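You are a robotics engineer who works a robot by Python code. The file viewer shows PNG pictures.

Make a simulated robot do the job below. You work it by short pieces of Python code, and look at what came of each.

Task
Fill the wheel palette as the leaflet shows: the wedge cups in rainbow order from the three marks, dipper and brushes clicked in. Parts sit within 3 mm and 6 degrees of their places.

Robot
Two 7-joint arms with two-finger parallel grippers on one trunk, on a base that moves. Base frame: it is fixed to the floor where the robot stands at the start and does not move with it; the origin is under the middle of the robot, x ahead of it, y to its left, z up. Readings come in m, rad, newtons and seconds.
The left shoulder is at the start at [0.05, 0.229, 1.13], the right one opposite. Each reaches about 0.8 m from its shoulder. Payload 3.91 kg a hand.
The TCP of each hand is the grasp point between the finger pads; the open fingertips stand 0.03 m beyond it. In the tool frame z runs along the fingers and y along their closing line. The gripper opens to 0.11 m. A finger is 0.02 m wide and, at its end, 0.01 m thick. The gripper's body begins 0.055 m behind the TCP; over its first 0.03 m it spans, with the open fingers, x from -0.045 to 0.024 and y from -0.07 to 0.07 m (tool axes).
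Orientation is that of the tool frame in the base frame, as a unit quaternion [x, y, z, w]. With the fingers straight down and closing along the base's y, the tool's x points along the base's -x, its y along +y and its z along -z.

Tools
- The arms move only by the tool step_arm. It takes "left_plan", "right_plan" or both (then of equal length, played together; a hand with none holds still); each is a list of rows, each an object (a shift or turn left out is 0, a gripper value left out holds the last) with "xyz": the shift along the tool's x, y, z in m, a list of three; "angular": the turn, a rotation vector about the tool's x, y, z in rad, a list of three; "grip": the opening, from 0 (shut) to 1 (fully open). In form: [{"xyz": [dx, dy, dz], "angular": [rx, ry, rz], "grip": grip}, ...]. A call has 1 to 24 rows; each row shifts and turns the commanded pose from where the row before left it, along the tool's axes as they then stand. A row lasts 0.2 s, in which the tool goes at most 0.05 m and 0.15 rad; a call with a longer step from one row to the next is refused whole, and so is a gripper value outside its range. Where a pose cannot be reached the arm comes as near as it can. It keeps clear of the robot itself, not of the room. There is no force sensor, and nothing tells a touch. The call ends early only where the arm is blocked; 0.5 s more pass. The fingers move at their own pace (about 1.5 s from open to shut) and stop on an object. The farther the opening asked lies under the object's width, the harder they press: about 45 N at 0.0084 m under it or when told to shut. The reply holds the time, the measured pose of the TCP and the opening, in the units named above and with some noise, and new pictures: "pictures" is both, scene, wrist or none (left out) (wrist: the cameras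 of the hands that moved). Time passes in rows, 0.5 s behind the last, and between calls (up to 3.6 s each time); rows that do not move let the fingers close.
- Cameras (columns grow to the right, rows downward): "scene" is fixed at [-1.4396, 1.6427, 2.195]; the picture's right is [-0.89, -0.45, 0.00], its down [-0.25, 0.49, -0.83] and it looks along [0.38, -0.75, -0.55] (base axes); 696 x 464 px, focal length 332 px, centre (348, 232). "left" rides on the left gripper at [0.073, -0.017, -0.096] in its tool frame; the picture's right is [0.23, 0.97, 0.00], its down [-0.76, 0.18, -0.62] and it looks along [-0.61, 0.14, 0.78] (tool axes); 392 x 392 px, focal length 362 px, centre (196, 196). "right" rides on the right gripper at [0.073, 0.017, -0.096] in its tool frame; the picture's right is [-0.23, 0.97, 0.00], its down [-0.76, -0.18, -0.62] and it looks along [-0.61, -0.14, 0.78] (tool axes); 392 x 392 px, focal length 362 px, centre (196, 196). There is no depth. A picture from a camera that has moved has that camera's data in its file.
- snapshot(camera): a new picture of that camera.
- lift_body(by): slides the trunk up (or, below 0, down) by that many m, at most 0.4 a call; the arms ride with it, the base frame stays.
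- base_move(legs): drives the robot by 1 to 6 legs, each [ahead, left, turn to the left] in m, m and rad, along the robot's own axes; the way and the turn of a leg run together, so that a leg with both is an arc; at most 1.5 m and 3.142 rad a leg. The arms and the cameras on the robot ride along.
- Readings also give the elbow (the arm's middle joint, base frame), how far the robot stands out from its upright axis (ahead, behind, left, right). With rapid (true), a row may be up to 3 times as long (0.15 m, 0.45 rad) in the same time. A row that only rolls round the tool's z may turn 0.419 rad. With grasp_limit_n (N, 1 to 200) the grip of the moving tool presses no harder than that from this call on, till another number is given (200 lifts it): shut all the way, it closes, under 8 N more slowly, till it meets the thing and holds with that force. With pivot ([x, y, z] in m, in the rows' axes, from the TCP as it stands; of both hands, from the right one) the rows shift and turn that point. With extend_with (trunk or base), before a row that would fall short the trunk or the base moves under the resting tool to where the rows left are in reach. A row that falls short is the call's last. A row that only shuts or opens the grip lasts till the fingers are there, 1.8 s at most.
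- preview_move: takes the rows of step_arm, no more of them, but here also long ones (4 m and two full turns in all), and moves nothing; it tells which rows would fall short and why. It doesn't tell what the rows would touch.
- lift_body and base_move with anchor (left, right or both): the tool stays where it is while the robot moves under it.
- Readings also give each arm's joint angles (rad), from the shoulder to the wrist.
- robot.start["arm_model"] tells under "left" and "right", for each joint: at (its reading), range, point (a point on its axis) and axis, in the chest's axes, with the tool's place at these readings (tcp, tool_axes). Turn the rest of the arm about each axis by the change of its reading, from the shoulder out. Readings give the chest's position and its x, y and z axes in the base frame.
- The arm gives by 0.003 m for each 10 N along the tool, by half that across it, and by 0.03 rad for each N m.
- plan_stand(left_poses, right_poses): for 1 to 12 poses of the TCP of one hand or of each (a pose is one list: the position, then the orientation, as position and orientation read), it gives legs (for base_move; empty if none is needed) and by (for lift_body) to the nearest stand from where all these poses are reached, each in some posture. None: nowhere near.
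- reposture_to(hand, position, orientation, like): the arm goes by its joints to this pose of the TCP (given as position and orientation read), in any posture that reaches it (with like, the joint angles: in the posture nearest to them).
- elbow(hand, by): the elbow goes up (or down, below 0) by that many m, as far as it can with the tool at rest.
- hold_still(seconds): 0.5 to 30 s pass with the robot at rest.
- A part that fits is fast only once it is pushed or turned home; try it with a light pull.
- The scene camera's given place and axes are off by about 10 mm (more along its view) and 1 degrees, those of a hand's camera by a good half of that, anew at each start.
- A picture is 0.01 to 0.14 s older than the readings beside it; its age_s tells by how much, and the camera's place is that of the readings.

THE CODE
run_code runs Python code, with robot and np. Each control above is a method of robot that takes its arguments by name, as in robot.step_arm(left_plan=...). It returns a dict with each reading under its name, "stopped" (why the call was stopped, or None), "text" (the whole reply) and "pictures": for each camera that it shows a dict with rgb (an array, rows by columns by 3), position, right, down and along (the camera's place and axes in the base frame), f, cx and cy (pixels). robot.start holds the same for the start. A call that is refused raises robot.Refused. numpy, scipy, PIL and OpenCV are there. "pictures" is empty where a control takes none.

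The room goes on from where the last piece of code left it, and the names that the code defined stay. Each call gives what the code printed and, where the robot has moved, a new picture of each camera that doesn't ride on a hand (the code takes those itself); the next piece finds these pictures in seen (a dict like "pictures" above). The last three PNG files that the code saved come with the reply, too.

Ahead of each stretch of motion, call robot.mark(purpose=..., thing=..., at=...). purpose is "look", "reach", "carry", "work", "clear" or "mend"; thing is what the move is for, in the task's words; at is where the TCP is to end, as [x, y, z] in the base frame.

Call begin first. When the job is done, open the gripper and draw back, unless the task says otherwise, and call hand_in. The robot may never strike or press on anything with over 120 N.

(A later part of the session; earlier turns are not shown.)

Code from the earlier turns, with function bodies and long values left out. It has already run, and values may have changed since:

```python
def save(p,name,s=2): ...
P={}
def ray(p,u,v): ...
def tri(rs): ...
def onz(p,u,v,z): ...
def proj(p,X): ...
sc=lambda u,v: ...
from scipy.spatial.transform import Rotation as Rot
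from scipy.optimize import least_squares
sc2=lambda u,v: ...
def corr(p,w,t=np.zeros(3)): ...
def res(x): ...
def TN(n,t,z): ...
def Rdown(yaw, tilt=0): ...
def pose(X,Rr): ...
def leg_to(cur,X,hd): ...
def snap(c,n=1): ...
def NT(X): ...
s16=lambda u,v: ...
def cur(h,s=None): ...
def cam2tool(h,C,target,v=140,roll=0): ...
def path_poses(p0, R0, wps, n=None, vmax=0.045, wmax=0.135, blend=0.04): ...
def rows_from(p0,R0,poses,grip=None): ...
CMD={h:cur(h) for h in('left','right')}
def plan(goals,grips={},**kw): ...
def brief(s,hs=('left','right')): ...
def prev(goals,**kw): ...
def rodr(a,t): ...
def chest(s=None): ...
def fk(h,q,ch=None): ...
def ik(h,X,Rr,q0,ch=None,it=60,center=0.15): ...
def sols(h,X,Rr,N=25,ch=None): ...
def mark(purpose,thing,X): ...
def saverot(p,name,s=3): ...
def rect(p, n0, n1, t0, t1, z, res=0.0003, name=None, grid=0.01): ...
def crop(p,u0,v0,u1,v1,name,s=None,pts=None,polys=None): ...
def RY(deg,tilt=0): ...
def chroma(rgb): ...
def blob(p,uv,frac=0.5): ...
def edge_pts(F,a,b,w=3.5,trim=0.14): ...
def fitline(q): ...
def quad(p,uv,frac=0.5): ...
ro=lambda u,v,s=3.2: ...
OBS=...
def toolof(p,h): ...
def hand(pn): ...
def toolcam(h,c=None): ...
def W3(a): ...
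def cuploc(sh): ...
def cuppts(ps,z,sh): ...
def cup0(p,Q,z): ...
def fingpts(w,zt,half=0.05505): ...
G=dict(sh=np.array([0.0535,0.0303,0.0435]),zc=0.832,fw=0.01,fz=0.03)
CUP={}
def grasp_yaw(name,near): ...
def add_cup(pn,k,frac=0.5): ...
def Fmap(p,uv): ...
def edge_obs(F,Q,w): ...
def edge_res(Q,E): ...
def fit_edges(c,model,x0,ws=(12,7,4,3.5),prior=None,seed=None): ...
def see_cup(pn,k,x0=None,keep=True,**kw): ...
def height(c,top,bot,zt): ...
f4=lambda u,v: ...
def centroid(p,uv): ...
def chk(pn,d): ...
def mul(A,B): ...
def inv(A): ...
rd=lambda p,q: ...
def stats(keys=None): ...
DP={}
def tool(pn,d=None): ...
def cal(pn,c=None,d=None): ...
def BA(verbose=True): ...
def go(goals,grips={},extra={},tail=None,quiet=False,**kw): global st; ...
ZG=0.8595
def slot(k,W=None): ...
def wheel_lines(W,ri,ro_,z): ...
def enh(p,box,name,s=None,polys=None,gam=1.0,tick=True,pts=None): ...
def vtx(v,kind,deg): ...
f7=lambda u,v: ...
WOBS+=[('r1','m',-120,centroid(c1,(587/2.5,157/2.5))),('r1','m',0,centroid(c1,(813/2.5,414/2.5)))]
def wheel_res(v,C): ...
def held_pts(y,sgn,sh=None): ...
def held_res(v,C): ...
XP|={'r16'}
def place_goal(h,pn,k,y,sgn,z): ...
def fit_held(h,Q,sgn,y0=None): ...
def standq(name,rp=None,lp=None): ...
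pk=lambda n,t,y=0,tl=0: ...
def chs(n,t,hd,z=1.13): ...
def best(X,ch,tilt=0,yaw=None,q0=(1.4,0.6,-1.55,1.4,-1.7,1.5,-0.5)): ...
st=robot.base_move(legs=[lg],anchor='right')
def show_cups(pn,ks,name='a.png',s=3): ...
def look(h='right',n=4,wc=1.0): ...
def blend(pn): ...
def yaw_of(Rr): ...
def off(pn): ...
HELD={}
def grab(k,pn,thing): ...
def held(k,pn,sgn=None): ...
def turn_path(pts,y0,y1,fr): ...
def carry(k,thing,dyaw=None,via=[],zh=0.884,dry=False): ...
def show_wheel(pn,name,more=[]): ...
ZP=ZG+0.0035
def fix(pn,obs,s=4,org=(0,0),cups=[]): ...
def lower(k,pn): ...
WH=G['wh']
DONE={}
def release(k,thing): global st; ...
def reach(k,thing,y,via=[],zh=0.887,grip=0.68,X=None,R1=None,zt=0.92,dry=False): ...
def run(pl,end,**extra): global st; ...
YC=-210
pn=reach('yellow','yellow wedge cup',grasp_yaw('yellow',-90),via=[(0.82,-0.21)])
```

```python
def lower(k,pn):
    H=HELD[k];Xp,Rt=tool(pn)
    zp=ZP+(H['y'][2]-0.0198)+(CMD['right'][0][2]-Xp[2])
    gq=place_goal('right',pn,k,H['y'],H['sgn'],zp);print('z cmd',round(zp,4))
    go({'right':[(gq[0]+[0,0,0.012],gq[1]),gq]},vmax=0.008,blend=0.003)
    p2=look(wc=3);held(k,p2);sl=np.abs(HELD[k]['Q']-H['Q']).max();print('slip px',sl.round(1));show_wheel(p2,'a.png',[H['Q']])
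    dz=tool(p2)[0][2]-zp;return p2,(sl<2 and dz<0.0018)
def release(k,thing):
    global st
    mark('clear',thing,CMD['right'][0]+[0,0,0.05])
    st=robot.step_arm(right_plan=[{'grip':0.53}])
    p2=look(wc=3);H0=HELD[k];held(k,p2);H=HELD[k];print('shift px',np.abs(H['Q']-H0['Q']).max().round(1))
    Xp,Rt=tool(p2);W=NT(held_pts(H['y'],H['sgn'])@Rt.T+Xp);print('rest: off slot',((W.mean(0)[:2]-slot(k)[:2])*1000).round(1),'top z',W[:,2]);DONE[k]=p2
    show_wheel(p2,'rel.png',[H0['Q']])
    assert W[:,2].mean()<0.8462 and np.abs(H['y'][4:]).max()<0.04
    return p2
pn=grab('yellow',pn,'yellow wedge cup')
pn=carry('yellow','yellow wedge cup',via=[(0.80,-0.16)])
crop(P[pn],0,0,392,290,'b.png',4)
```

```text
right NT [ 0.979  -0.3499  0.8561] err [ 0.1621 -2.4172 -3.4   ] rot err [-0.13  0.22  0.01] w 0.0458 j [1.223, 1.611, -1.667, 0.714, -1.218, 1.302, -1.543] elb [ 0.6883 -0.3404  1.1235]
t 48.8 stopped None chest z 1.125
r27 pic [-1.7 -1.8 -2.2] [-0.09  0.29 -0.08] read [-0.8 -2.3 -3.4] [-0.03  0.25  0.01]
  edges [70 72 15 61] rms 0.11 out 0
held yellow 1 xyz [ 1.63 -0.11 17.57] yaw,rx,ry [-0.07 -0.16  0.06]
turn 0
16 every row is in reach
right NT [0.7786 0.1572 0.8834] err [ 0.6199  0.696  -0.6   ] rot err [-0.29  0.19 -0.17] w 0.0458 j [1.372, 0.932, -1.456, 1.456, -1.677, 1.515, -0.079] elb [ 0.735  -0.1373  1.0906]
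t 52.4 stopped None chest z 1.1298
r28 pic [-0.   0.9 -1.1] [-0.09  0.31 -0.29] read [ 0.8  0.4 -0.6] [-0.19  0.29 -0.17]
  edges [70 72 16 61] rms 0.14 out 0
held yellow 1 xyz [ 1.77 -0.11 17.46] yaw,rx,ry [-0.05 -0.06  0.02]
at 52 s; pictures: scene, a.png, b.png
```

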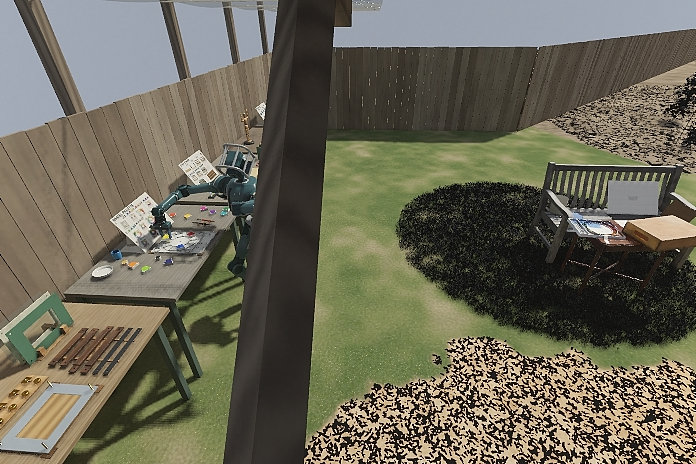

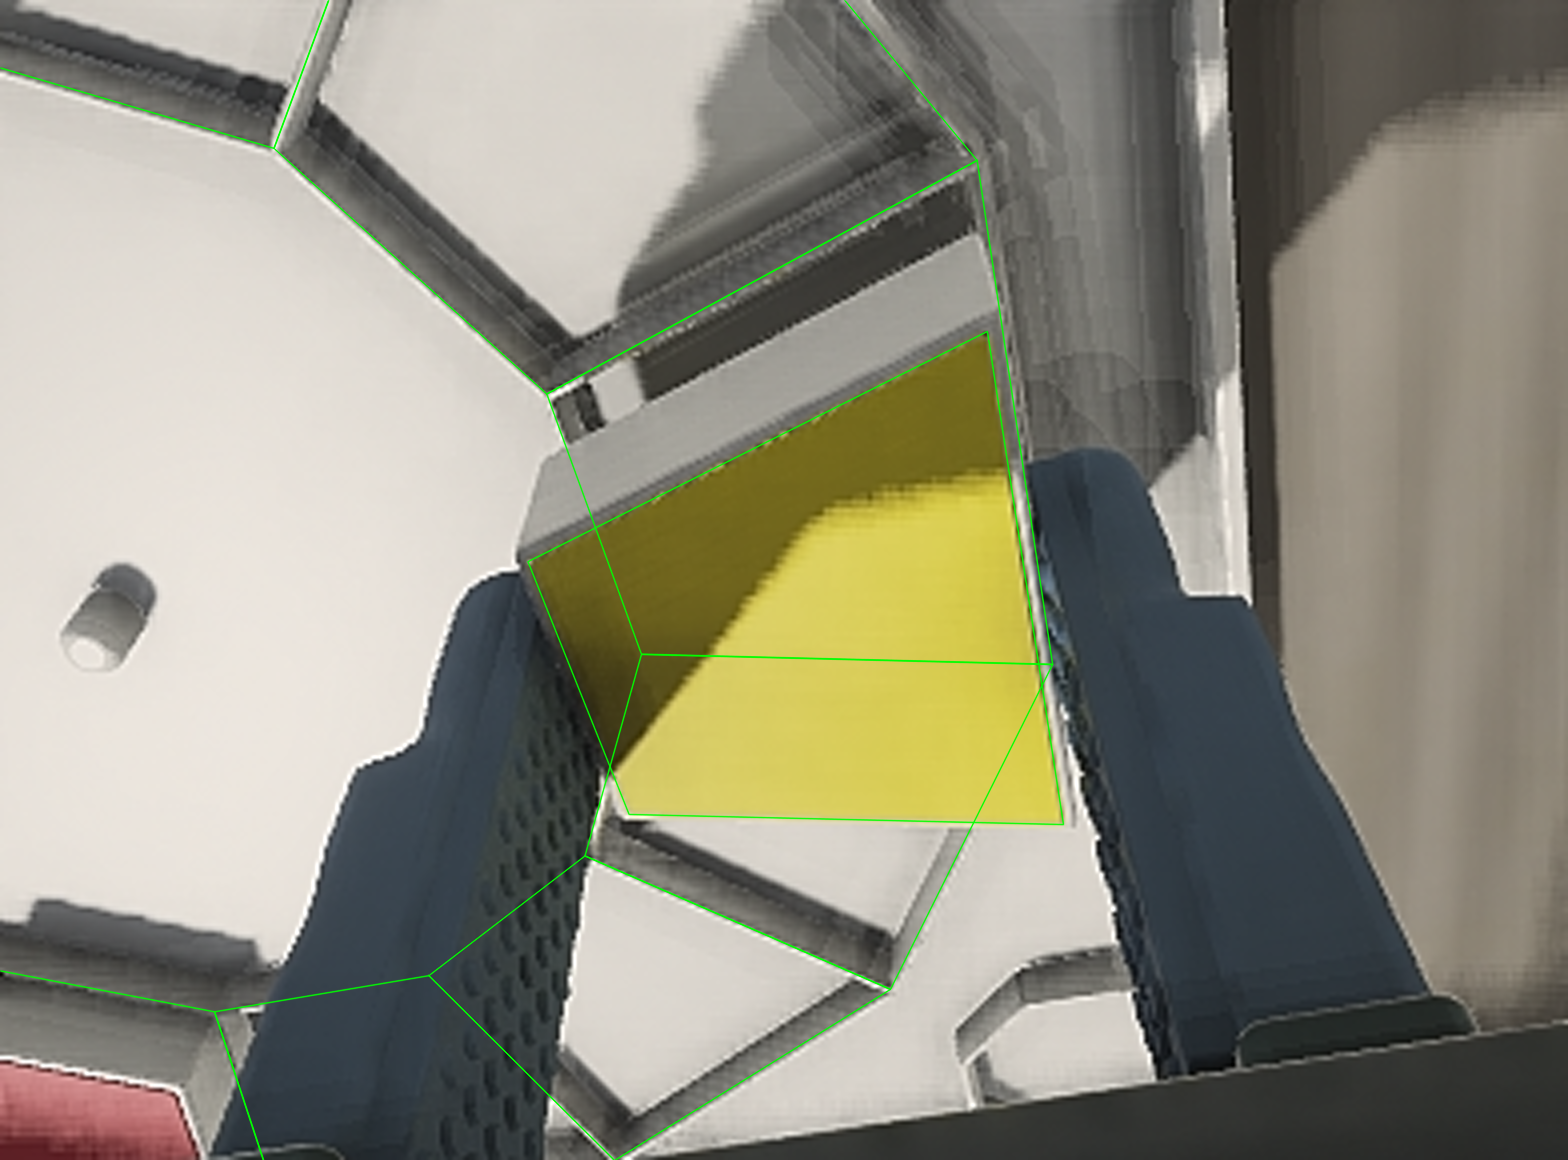

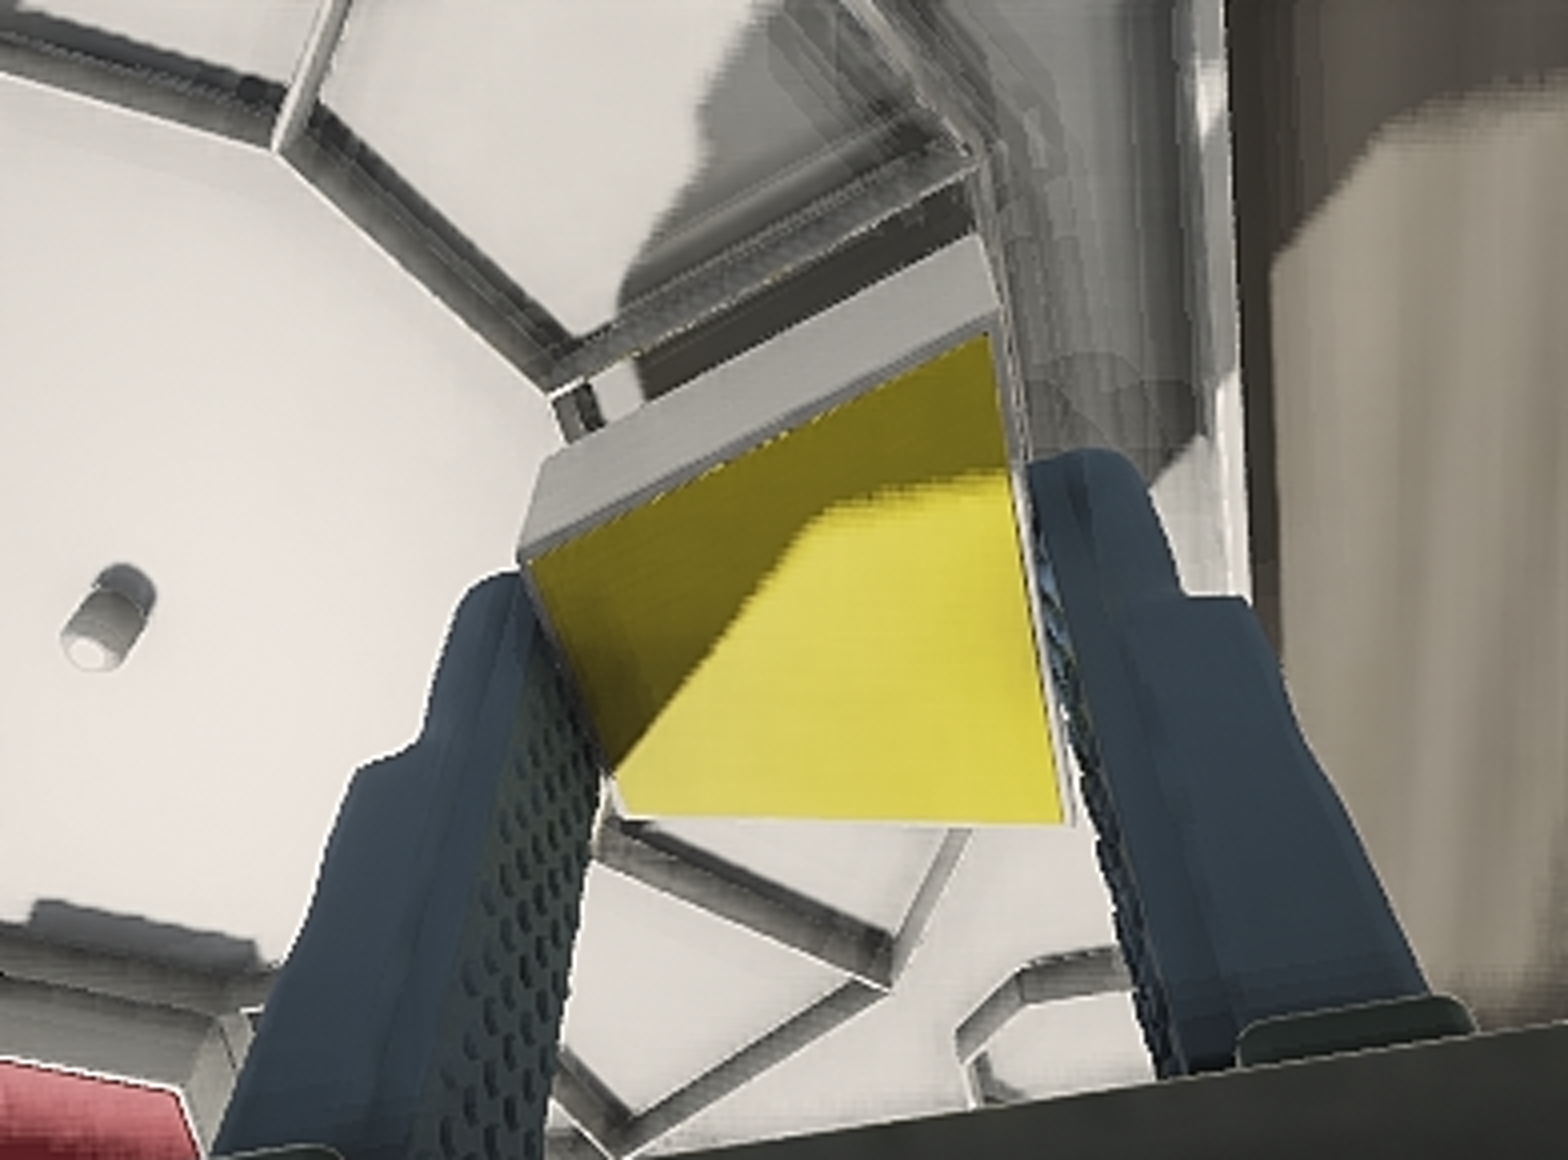

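```python
fix(pn,[('i',45,(277,150)),('i',15,(551,396)),('o',15,(980,162)),('o',-45,(890,989)),('o',-75,(619,1157))])
ZP=ZG+0.004
pn,ok=lower('yellow',pn)
if ok:
    pn=release('yellow','yellow wedge cup')
    YC=-90
    pn=reach('verm','vermilion wedge cup',grasp_yaw('verm',-60),via=[(0.80,-0.13)])
    show_cups(pn,['verm'],'b.png');q=see_cup(pn,'verm',keep=False)
```

```text
pose fix [-0.2   0.35  0.38] [-0.03 -0.   -0.01] res px [ 0.3  0.  -0.2 -0.3 -0.2  0.   0.6 -0.1 -0.6  0.6]
cup off slot by [-0.1  2.5] mm -0.14 deg; top z [0.8663 0.8662 0.8664 0.8665]
z cmd 0.8608
right NT [0.7781 0.1527 0.8613] err [ 0.7667 -1.9388  0.5204] rot err [ 0.42 -0.05 -0.23] w 0.0458 j [1.332, 0.937, -1.466, 1.454, -1.7, 1.464, -0.082] elb [ 0.737  -0.1424  1.0828]
t 53.4 stopped None chest z 1.1299
r29 pic [ 1.  -1.3  1.4] [ 0.32 -0.23 -0.04] read [-0.  -2.1  0.5] [ 0.37 -0.21 -0.23]
  edges [70 73 17 61] rms 0.11 out 0
held yellow 1 xyz [ 1.84 -0.08 17.36] yaw,rx,ry [-0.1  -0.07  0.02]
slip px 0.1
r30 pic [-0.4 -2.4 -1.1] [ 0.27 -0.28 -0.18] read [ 1.2 -2.6 -2.6] [ 0.43 -0.3  -0.23]
  edges [72 74 40 62] rms 0.13 out 0
held yellow 1 xyz [ 3.44 -0.54 15.59] yaw,rx,ry [-0.05  0.28 -0.26]
shift px 3.5
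rest: off slot [-0.   0.4] top z [0.8444 0.8442 0.8445 0.8446]
turn 30
13 every row is in reach
right NT [ 0.9331 -0.2066  0.8843] err [ 0.0686 -2.8773 -2.7   ] rot err [ 0.22 -0.07 -0.25] w 0.0752 j [1.21, 1.682, -1.435, 1.314, -1.475, 1.361, -1.503] elb [ 0.6801 -0.3555  1.1309]
t 57.1 stopped None chest z 1.1272
r31 pic [-0.8 -0.2 -1.8] [ 0.06 -0.19 -0.22] read [-1.  -2.7 -2.7] [ 0.17 -0.15 -0.25]
  edges [63 62 35 53] rms 0.16 out 0
r31 verm [ 0.9354 -0.2052] 30.5 moved [ 1.2245 -1.2429] -0.1
at 57 s; pictures: scene, a.png, rel.png, b.png
```

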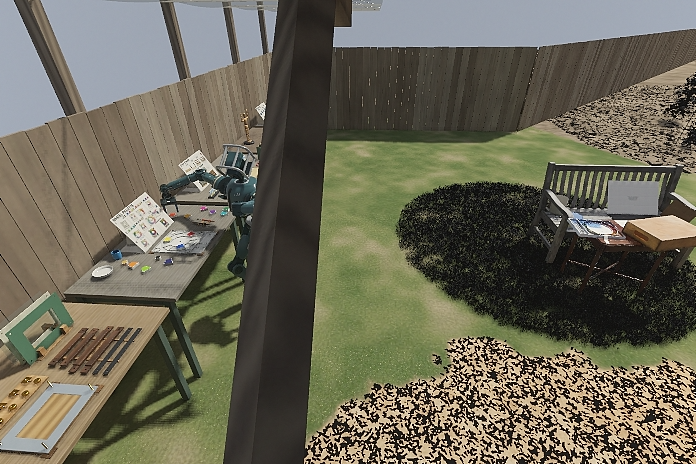

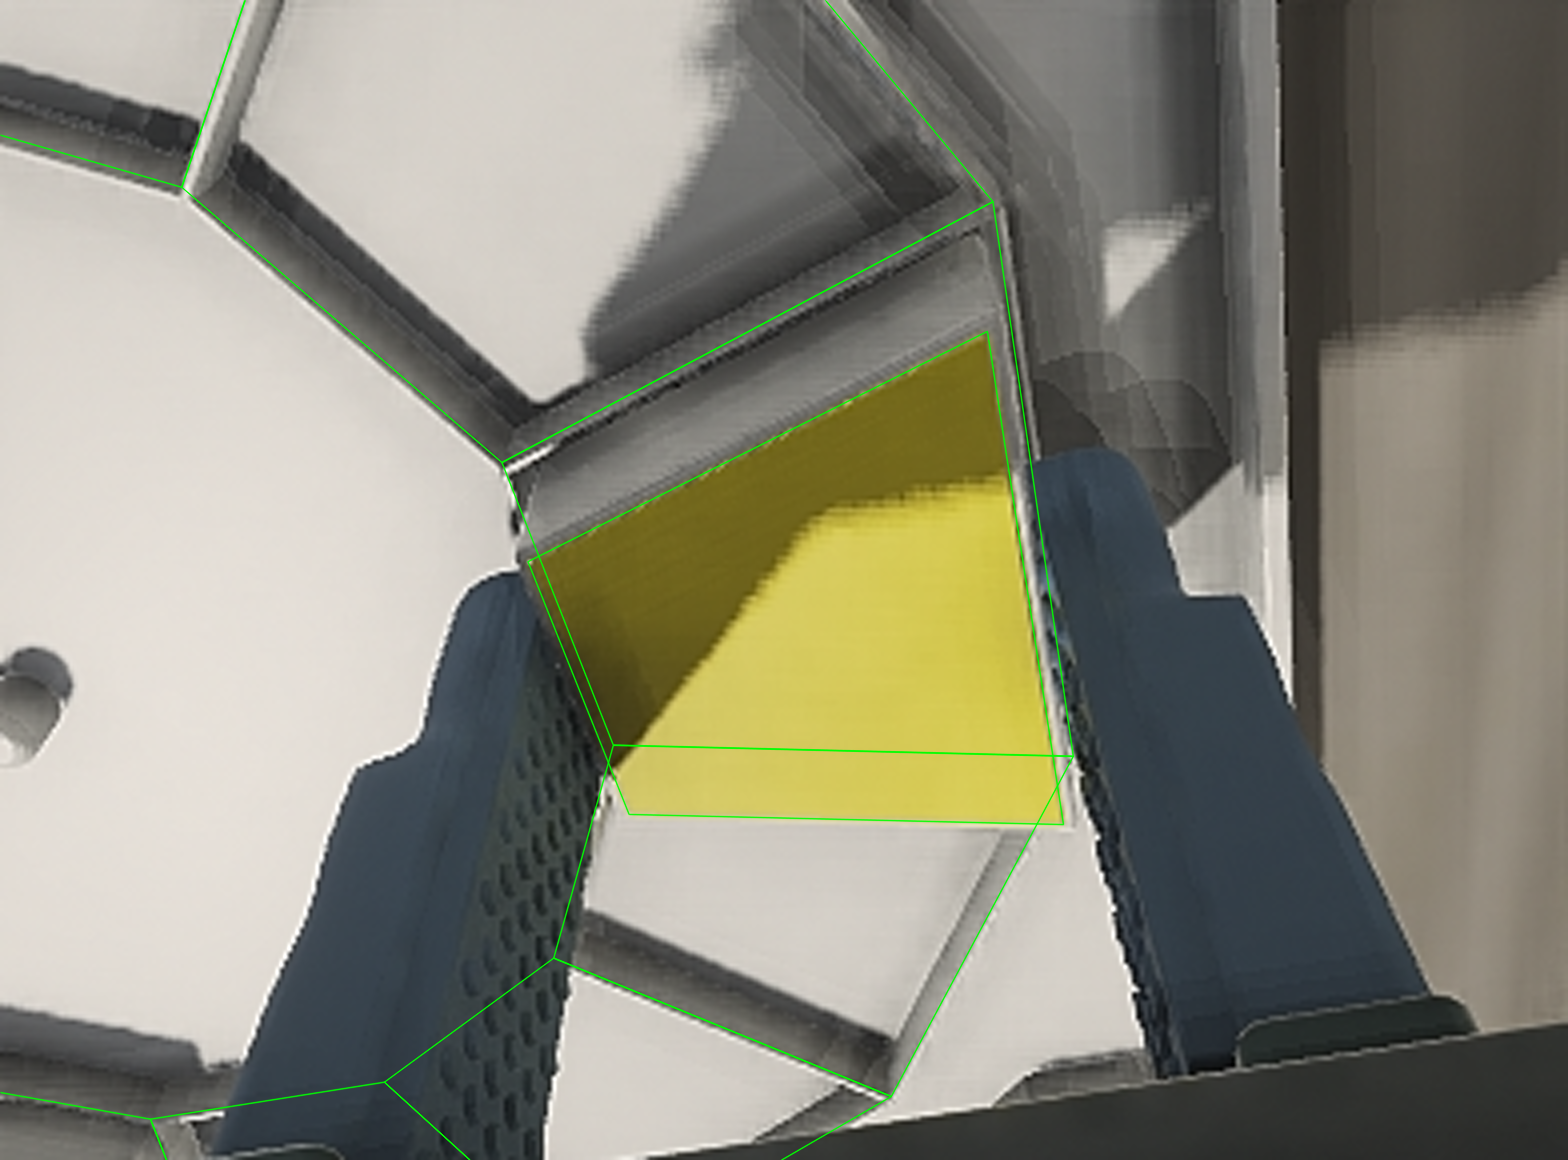

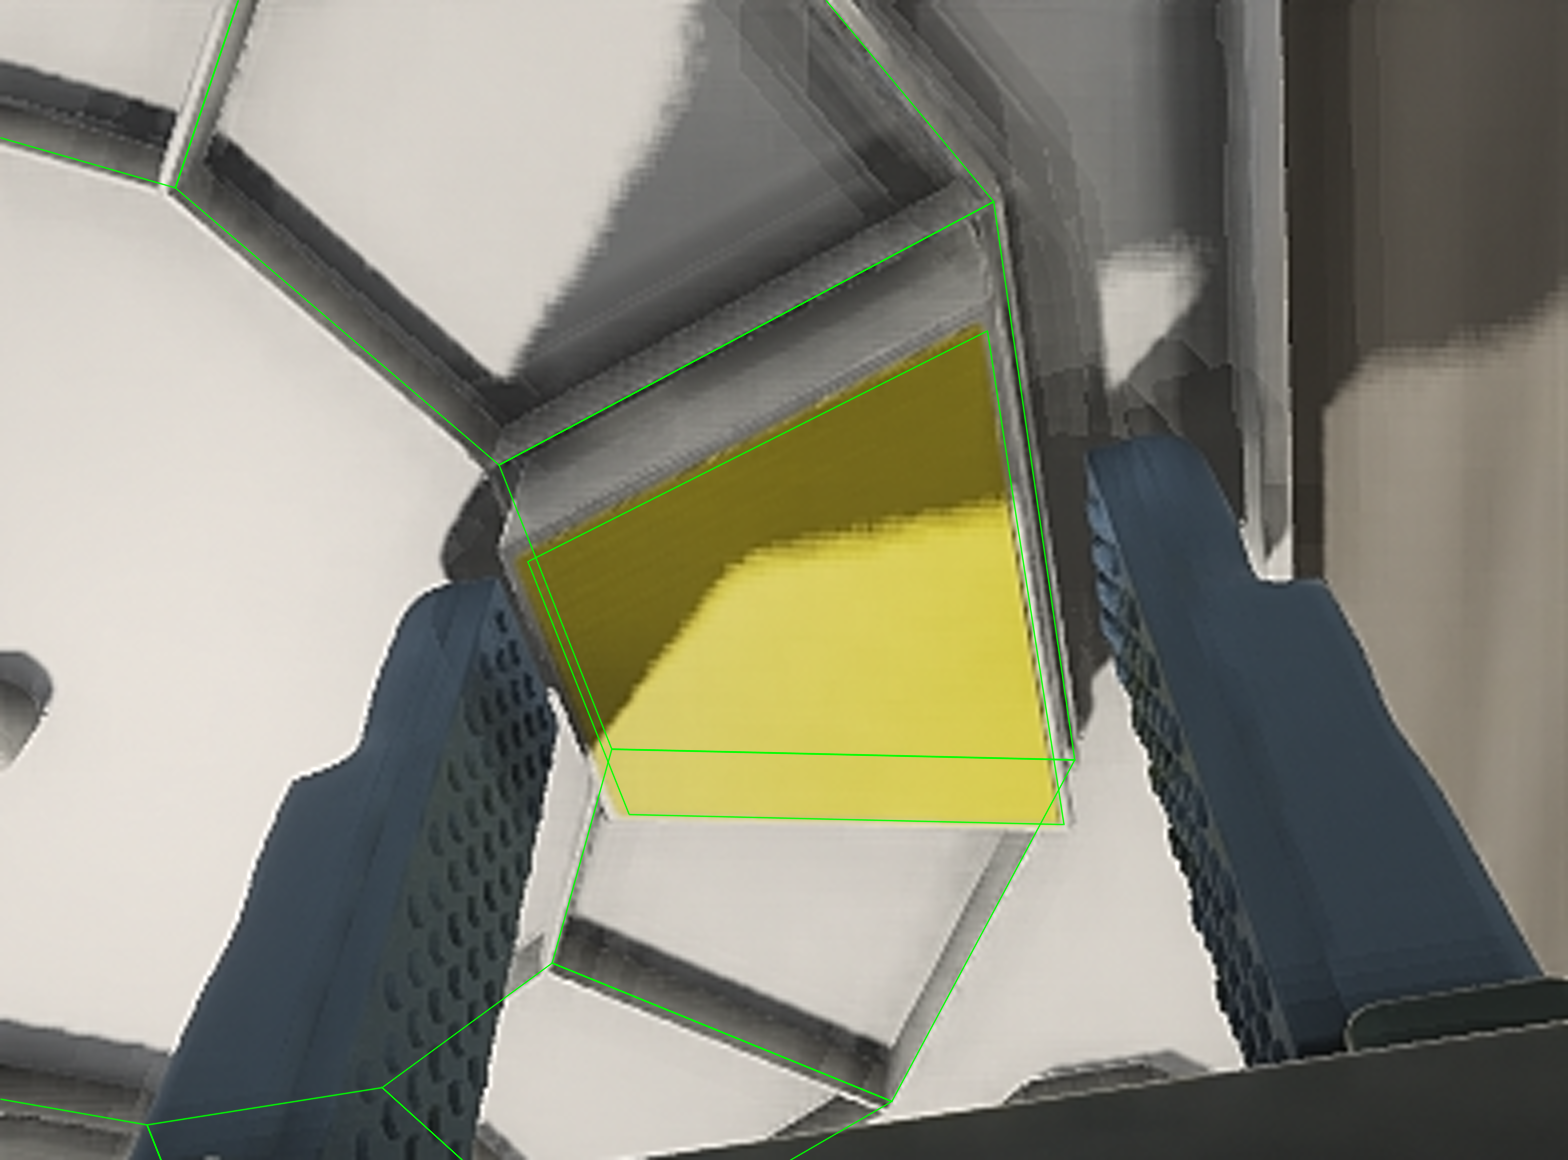

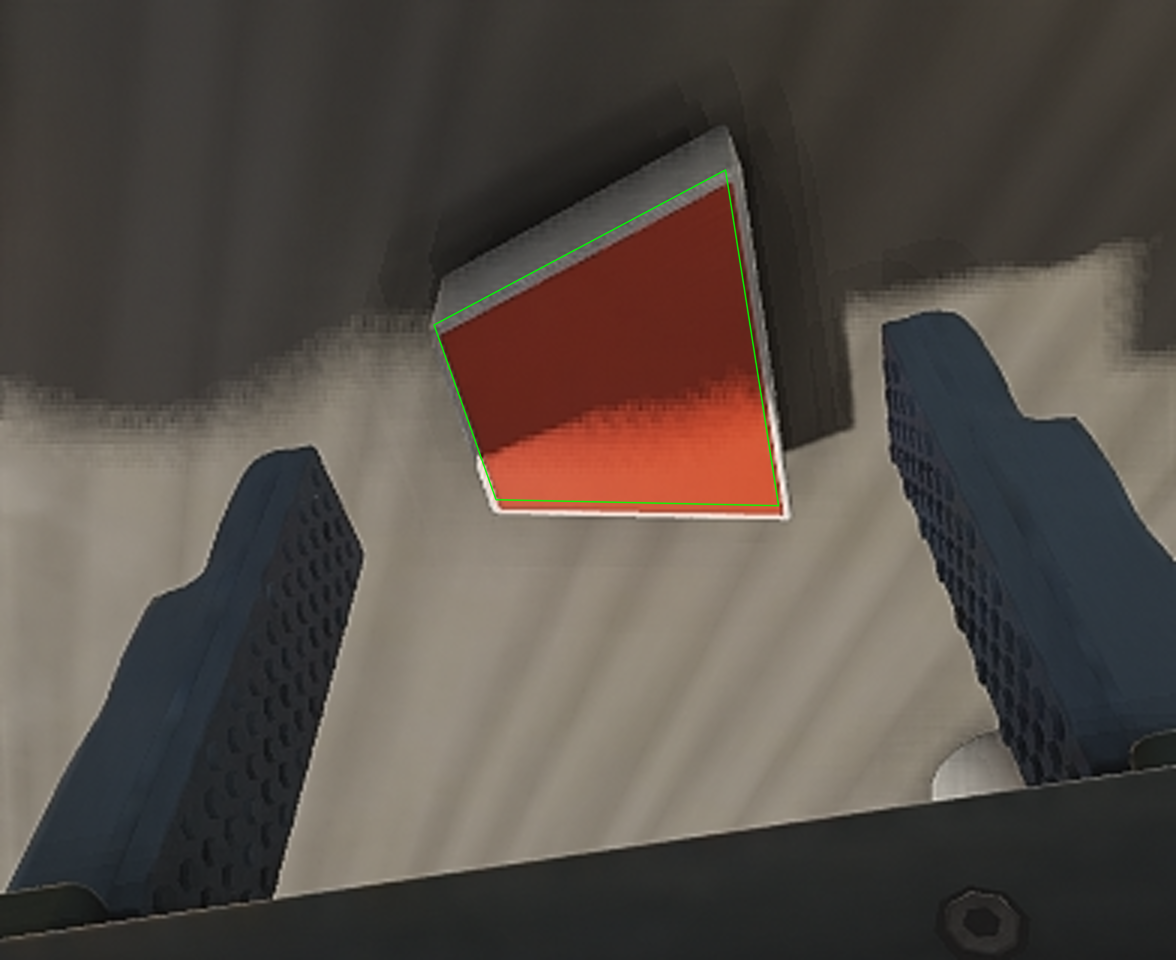

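```python
Qa=q.copy();ja=np.array(st['right_joint angles']);ca=st['chest position']
st=robot.hold_still(seconds=0.6);pn=look(wc=2)
q=see_cup(pn,'verm',keep=False);print(q-Qa,np.array(st['right_joint angles'])-ja,ca,st['chest position'])
```

```text
r32 pic [-0.1  1.1 -0.4] [-0.06 -0.17 -0.07] read [-0.4 -1.4 -1.3] [ 0.02 -0.26 -0.1 ]
  edges [63 62 35 53] rms 0.14 out 0
r32 verm [ 0.9352 -0.2051] 30.5 moved [-0.1188  0.0445] 0.0
[[ 0.0813  0.0637]
 [-0.0777 -0.1222]
 [-0.3052  0.2051]
 [-0.1422  0.2717]] [ 0.     0.002  0.     0.002 -0.002 -0.001  0.004] [0.2261, 0.0067, 1.1272] [0.2262, 0.0068, 1.1272]
at 58 s; pictures: scene
```

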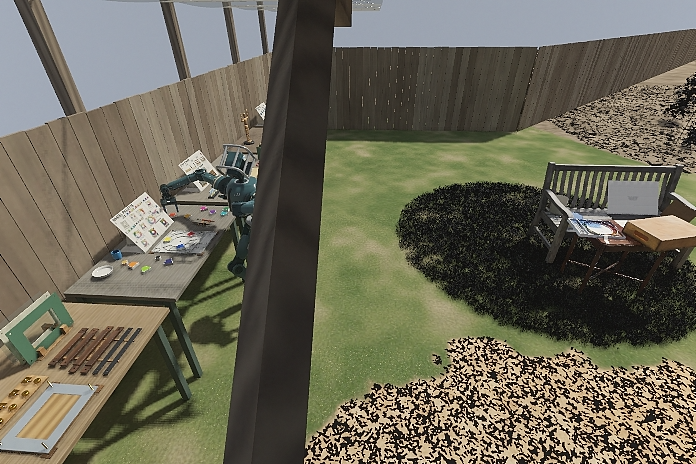

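```python
def with_drop(wp,Xend,Rend,drop=0.024,**kw):
    # flowing path to a point over the goal, then a short eased way straight down
    top=Xend+[0,0,drop]
    ps=path_poses(*CMD['right'],wp+[(top,Rend)],**kw)
    ps[-1]=(Xend+[0,0,drop*0.8],Rend)
    ps+=[(Xend+[0,0,drop*0.25],Rend),(Xend,Rend)]
    return rows_from(*CMD['right'],ps)
def travel(s,y0,y1,via,zh,zt=0.92,up=0.045,tl0=0,tl1=0):
    X0=NT(CMD['right'][0]);s=np.array(s)
    fm=np.array(via[-1] if via else X0[:2]);u2=(s-fm)/np.linalg.norm(s-fm)
    pts=[TN(*X0[:2],X0[2]+up)]+[TN(*a[:2],a[2] if len(a)>2 else zt) for a in via]+([] if via else [TN(*(X0[:2]+s)/2,zt)])+[TN(*(s-0.025*u2),max(zt-0.003,zh+0.03))]
    ds=np.cumsum([np.linalg.norm(b-a) for a,b in zip([CMD['right'][0]]+pts,pts)]);fr=np.clip((ds-0.03)/(ds[-1]-0.02),0,1)
    wp=[(X,RY(y0+(y1-y0)*f,tl0+(tl1-tl0)*f)) for X,f in zip(pts,fr)];end=(TN(*s,zh),RY(y1,tl1))
    pl=with_drop(wp,*end,wmax=0.14);t=robot.preview_move(right_plan=pl[:24])['text'];print('turn',round(y1-y0),len(pl),t)
    return pl,end,'every row' in t
def carry(k,thing,dyaw=None,via=[],zh=0.885,dry=False):
    global YC
    y0=yaw_of(CMD['right'][1]);y0+=360*np.round((YC-y0)/360);s=slot(k)
    d=(np.degrees(s[2])-HELD[k]['sgn']*90-y0+180)%360-180
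    if dyaw is not None:d+=360*np.round((dyaw-d)/360)
    o=NT(RY(y0+d).apply([HELD[k]['y'][0],HELD[k]['y'][1],0]))[:2]
    pl,end,ok=travel(s[:2]-o,y0,y0+d,via,zh)
    if dry or not ok:return None
    mark('carry',thing,TN(*s[:2],ZP));run(pl,end);YC=y0+d
    pn=look(n=6);held(k,pn);show_wheel(pn,'a.png',[HELD[k]['Q']]);crop(P[pn],0,0,392,290,'b.png',4);return pn
def reach(k,thing,y,via=[],zh=0.887,grip=0.68,X=None,dry=False,**kw):
    global YC
    y0=yaw_of(CMD['right'][1]);y0+=360*np.round((YC-y0)/360);s=CUP[k][:2] if X is None else X
    pl,end,ok=travel(s,y0,y,via,zh,**kw)
    if dry or not ok:return None
    mark('reach',thing,TN(*s,ZG));pl[2]['grip']=grip
    run(pl,end);YC=y;return look()
YC=-60
pn=grab('verm',pn,'vermilion wedge cup')
pn=carry('verm','vermilion wedge cup',via=[(0.79,-0.12)])
```

```text
right NT [ 0.935  -0.2059  0.8598] err [-0.0019 -0.9319 -0.1288] rot err [0.11 0.08 0.26] w 0.0461 j [1.171, 1.653, -1.475, 1.276, -1.447, 1.293, -1.529] elb [ 0.6847 -0.3495  1.131 ]
t 60.3 stopped None chest z 1.1272
r33 pic [-1.  -0.2  0.8] [0.06 0.06 0.31] read [-0.4 -0.9 -0.1] [0.13 0.03 0.26]
  edges [69 71 38 60] rms 0.14 out 0
held verm 1 xyz [ 0.74 -0.07 20.13] yaw,rx,ry [0.28 0.2  0.27]
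turn -120 19 every row is in reach
right NT [0.6859 0.0649 0.8864] err [-0.2031 -1.2051  1.4   ] rot err [0.22 0.05 0.21] w 0.046 j [1.223, 1.225, -1.337, 2.049, -1.717, 1.538, 1.78] elb [ 0.7302 -0.2322  1.09  ]
t 64.6 stopped None chest z 1.1247
r34 pic [-1.2 -0.3  3.1] [0.24 0.09 0.08] read [-0.7 -1.   1.4] [ 0.22 -0.04  0.21]
  edges [37 71 38 49] rms 0.31 out 2
held verm 1 xyz [ 0.53  0.02 20.48] yaw,rx,ry [0.09 0.89 0.11]
at 65 s; pictures: scene, a.png, b.png
```

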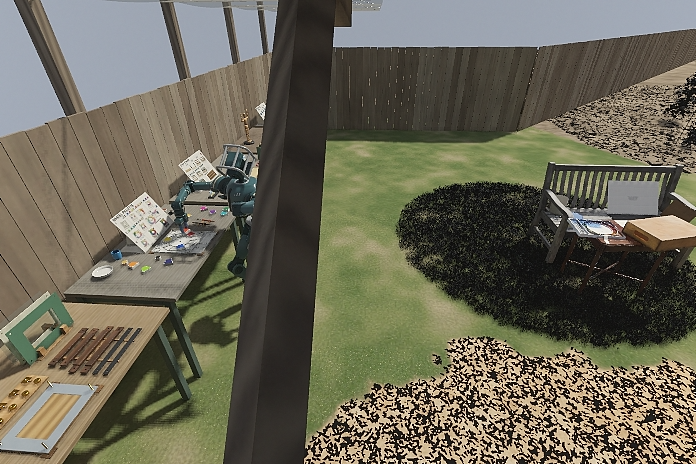

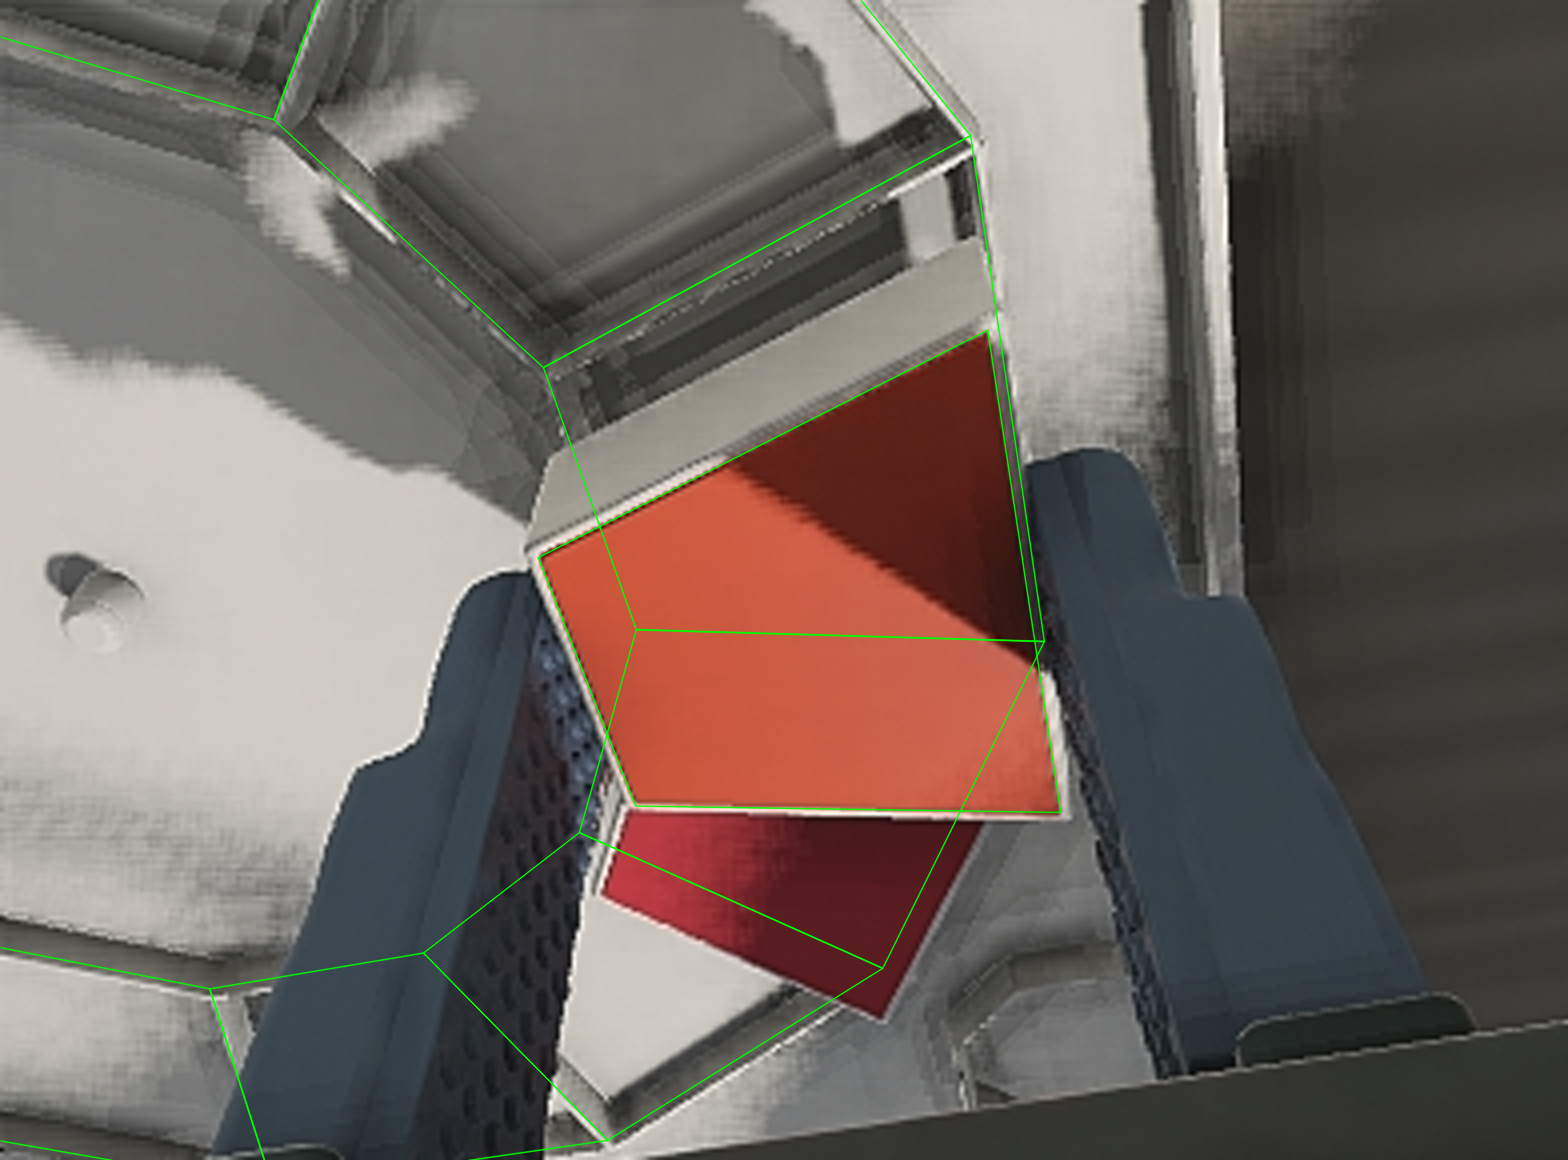

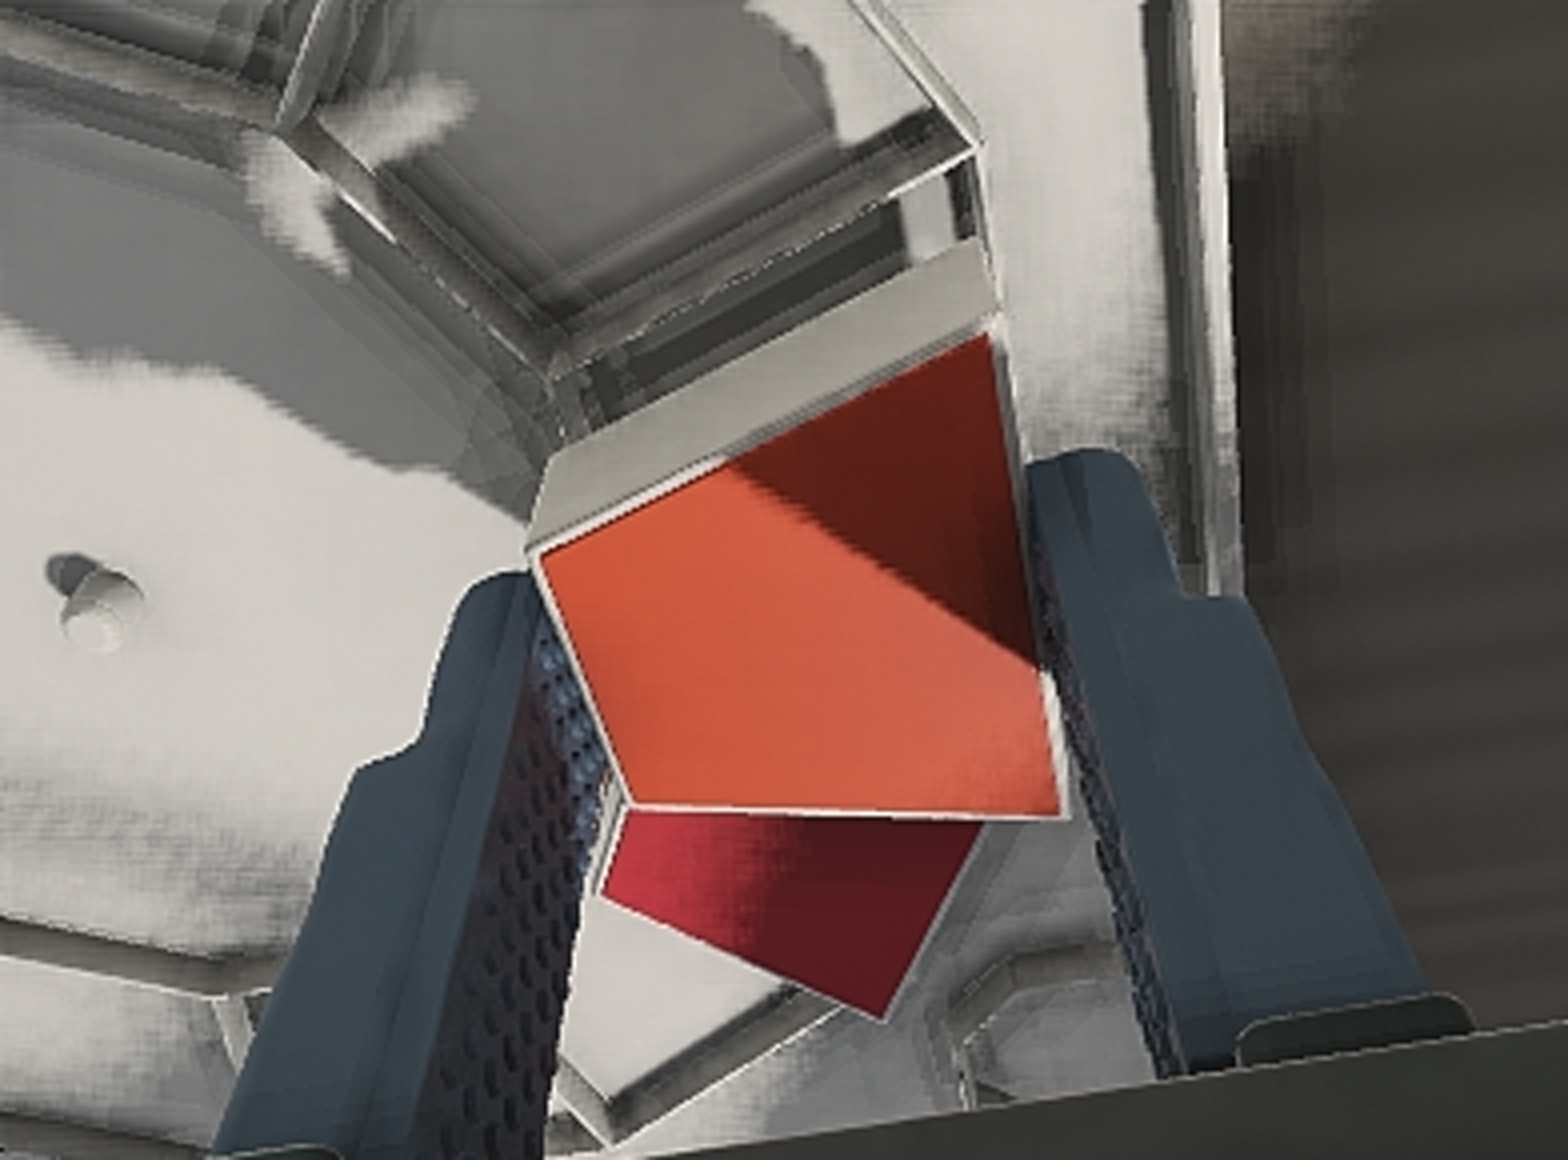

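```python
def held(k,pn,sgn=None,free=False):
    sgn=sgn or HELD[k]['sgn'];c=dict(toolcam('right'),rgb=P[pn]['rgb'])
    y0=HELD[k]['y'] if k in HELD else np.array([0,0,0.0195,0,0,0])
    pr=(lambda y:y[4:]/0.02) if free else (lambda y:np.r_[y[1]/0.0001,y[3]/0.001,y[4]/0.0005,y[5]/0.003])
    y,E=fit_edges(c,lambda y:held_pts(y,sgn),y0,prior=pr)
    print('held',k,sgn,'xyz',(y[:3]*1000).round(2),'yaw,rx,ry',np.degrees(y[3:]).round(2))
    HELD[k]=dict(y=y,sgn=sgn,Q=proj(c,held_pts(y,sgn)));return pn
def release(k,thing):
    global st
    mark('clear',thing,CMD['right'][0]+[0,0,0.05])
    st=robot.step_arm(right_plan=[{'grip':0.53}])
    p2=look(wc=3);H0=HELD[k];held(k,p2,free=True);H=HELD[k];print('shift px',np.abs(H['Q']-H0['Q']).max().round(1))
    Xp,Rt=tool(p2);W=NT(held_pts(H['y'],H['sgn'])@Rt.T+Xp);print('rest: off slot',((W.mean(0)[:2]-slot(k)[:2])*1000).round(1),'top z',W[:,2]);DONE[k]=p2
    show_wheel(p2,'rel.png',[H0['Q']],3)
    assert W[:,2].mean()<0.8462 and np.abs(H['y'][4:]).max()<0.04
    return p2
def show_wheel(pn,name,more=[],s=4):
    c=cal(pn)
    crop(c,0,0,392,290,name,s,polys=[proj(c,l) for l in wheel_lines(WH,G['ri'],G['ro'],G['zw']) if ((l-c['position'])@c['along']).min()>0.03]+more)
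def lower(k,pn):
    H=HELD[k];Xp,Rt=tool(pn)
    zp=ZP+(H['y'][2]-0.0198)+(CMD['right'][0][2]-Xp[2])
    gq=place_goal('right',pn,k,H['y'],H['sgn'],zp);print('z cmd',round(zp,4))
    go({'right':[(gq[0]+[0,0,0.014],gq[1]),gq]},vmax=0.008,blend=0.003)
    p2=look(wc=3);held(k,p2);sl=np.abs(HELD[k]['Q']-H['Q']).max();print('slip px',sl.round(1))
    dz=tool(p2)[0][2]-zp;ok=sl<2 and dz<0.0018
    if not ok:show_wheel(p2,'a.png',[H['Q']])
    return p2,ok
held('verm',pn)
fix(pn,[('i',-45,(278,130)),('i',-75,(549,378)),('o',-75,(978,147)),('o',-165,(612,1146)),('i',165,(215,998))])
pn,ok=lower('verm',pn)
if ok:
    pn=release('verm','vermilion wedge cup')
    pn=reach('amber','amber wedge cup',grasp_yaw('amber',-112))
    show_cups(pn,['amber'],'b.png');q=see_cup(pn,'amber',keep=False)
```

```text
edges [38 71 38 53] rms 0.34 out 0
held verm 1 xyz [ 0.67 -0.01 20.29] yaw,rx,ry [0.   0.01 0.33]
pose fix [ 0.91  0.46 -0.88] [-0.    0.01 -0.03] res px [ 0.4  0.2 -0.  -0.1 -0.2 -0.2 -0.1  0.4 -0.3 -0.3]
cup off slot by [0.2 0. ] mm 0.09 deg; top z [0.8651 0.8654 0.8655 0.8653]
z cmd 0.8649
right NT [0.6872 0.0657 0.8644] err [ 1.2904  0.7452 -0.4705] rot err [-0.05 -0.07  0.18] w 0.046 j [1.18, 1.216, -1.358, 2.035, -1.761, 1.491, 1.778] elb [ 0.7298 -0.2301  1.0771]
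t 65.7 stopped None chest z 1.1247
r35 pic [ 0.2  1.2 -0.3] [-0.03 -0.06  0.1 ] read [ 1.5  0.2 -0.5] [-0.07 -0.04  0.18]
  edges [34 71 38 60] rms 0.22 out 0
held verm 1 xyz [ 0.64  0.   20.22] yaw,rx,ry [-0.02  0.02  0.18]
slip px 0.2
r36 pic [ 0.1  1.2 -0.3] [-0.03 -0.07  0.12] read [ 1.4  0.3 -0.6] [-0.07 -0.04  0.3 ]
  edges [60 71 38 60] rms 0.20 out 0
held verm 1 xyz [ 0.56  0.05 20.57] yaw,rx,ry [ 0.2   0.55 -0.01]
shift px 0.4
rest: off slot [-0.7 -0.2] top z [0.8439 0.8439 0.8444 0.8444]
turn 68 13 every row is in reach
right NT [ 0.8045 -0.1947  0.8865] err [ 0.874 -0.827 -0.5  ] rot err [-0.24  0.08 -0.  ] w 0.0749 j [1.196, 1.972, -1.494, 1.93, -1.527, 1.271, -0.262] elb [ 0.618  -0.4158  1.163 ]
t 69.3 stopped None chest z 1.1264
r37 pic [-1.8 -1.1  0.1] [-0.11  0.14 -0.01] read [ 0.5 -1.1 -0.5] [-0.19  0.17 -0.  ]
  edges [62 52 36 62] rms 0.19 out 0
r37 amber [ 0.8032 -0.1935] 158.1 moved [-0.7879  0.0654] -0.1
at 69 s; pictures: scene, rel.png, b.png
```

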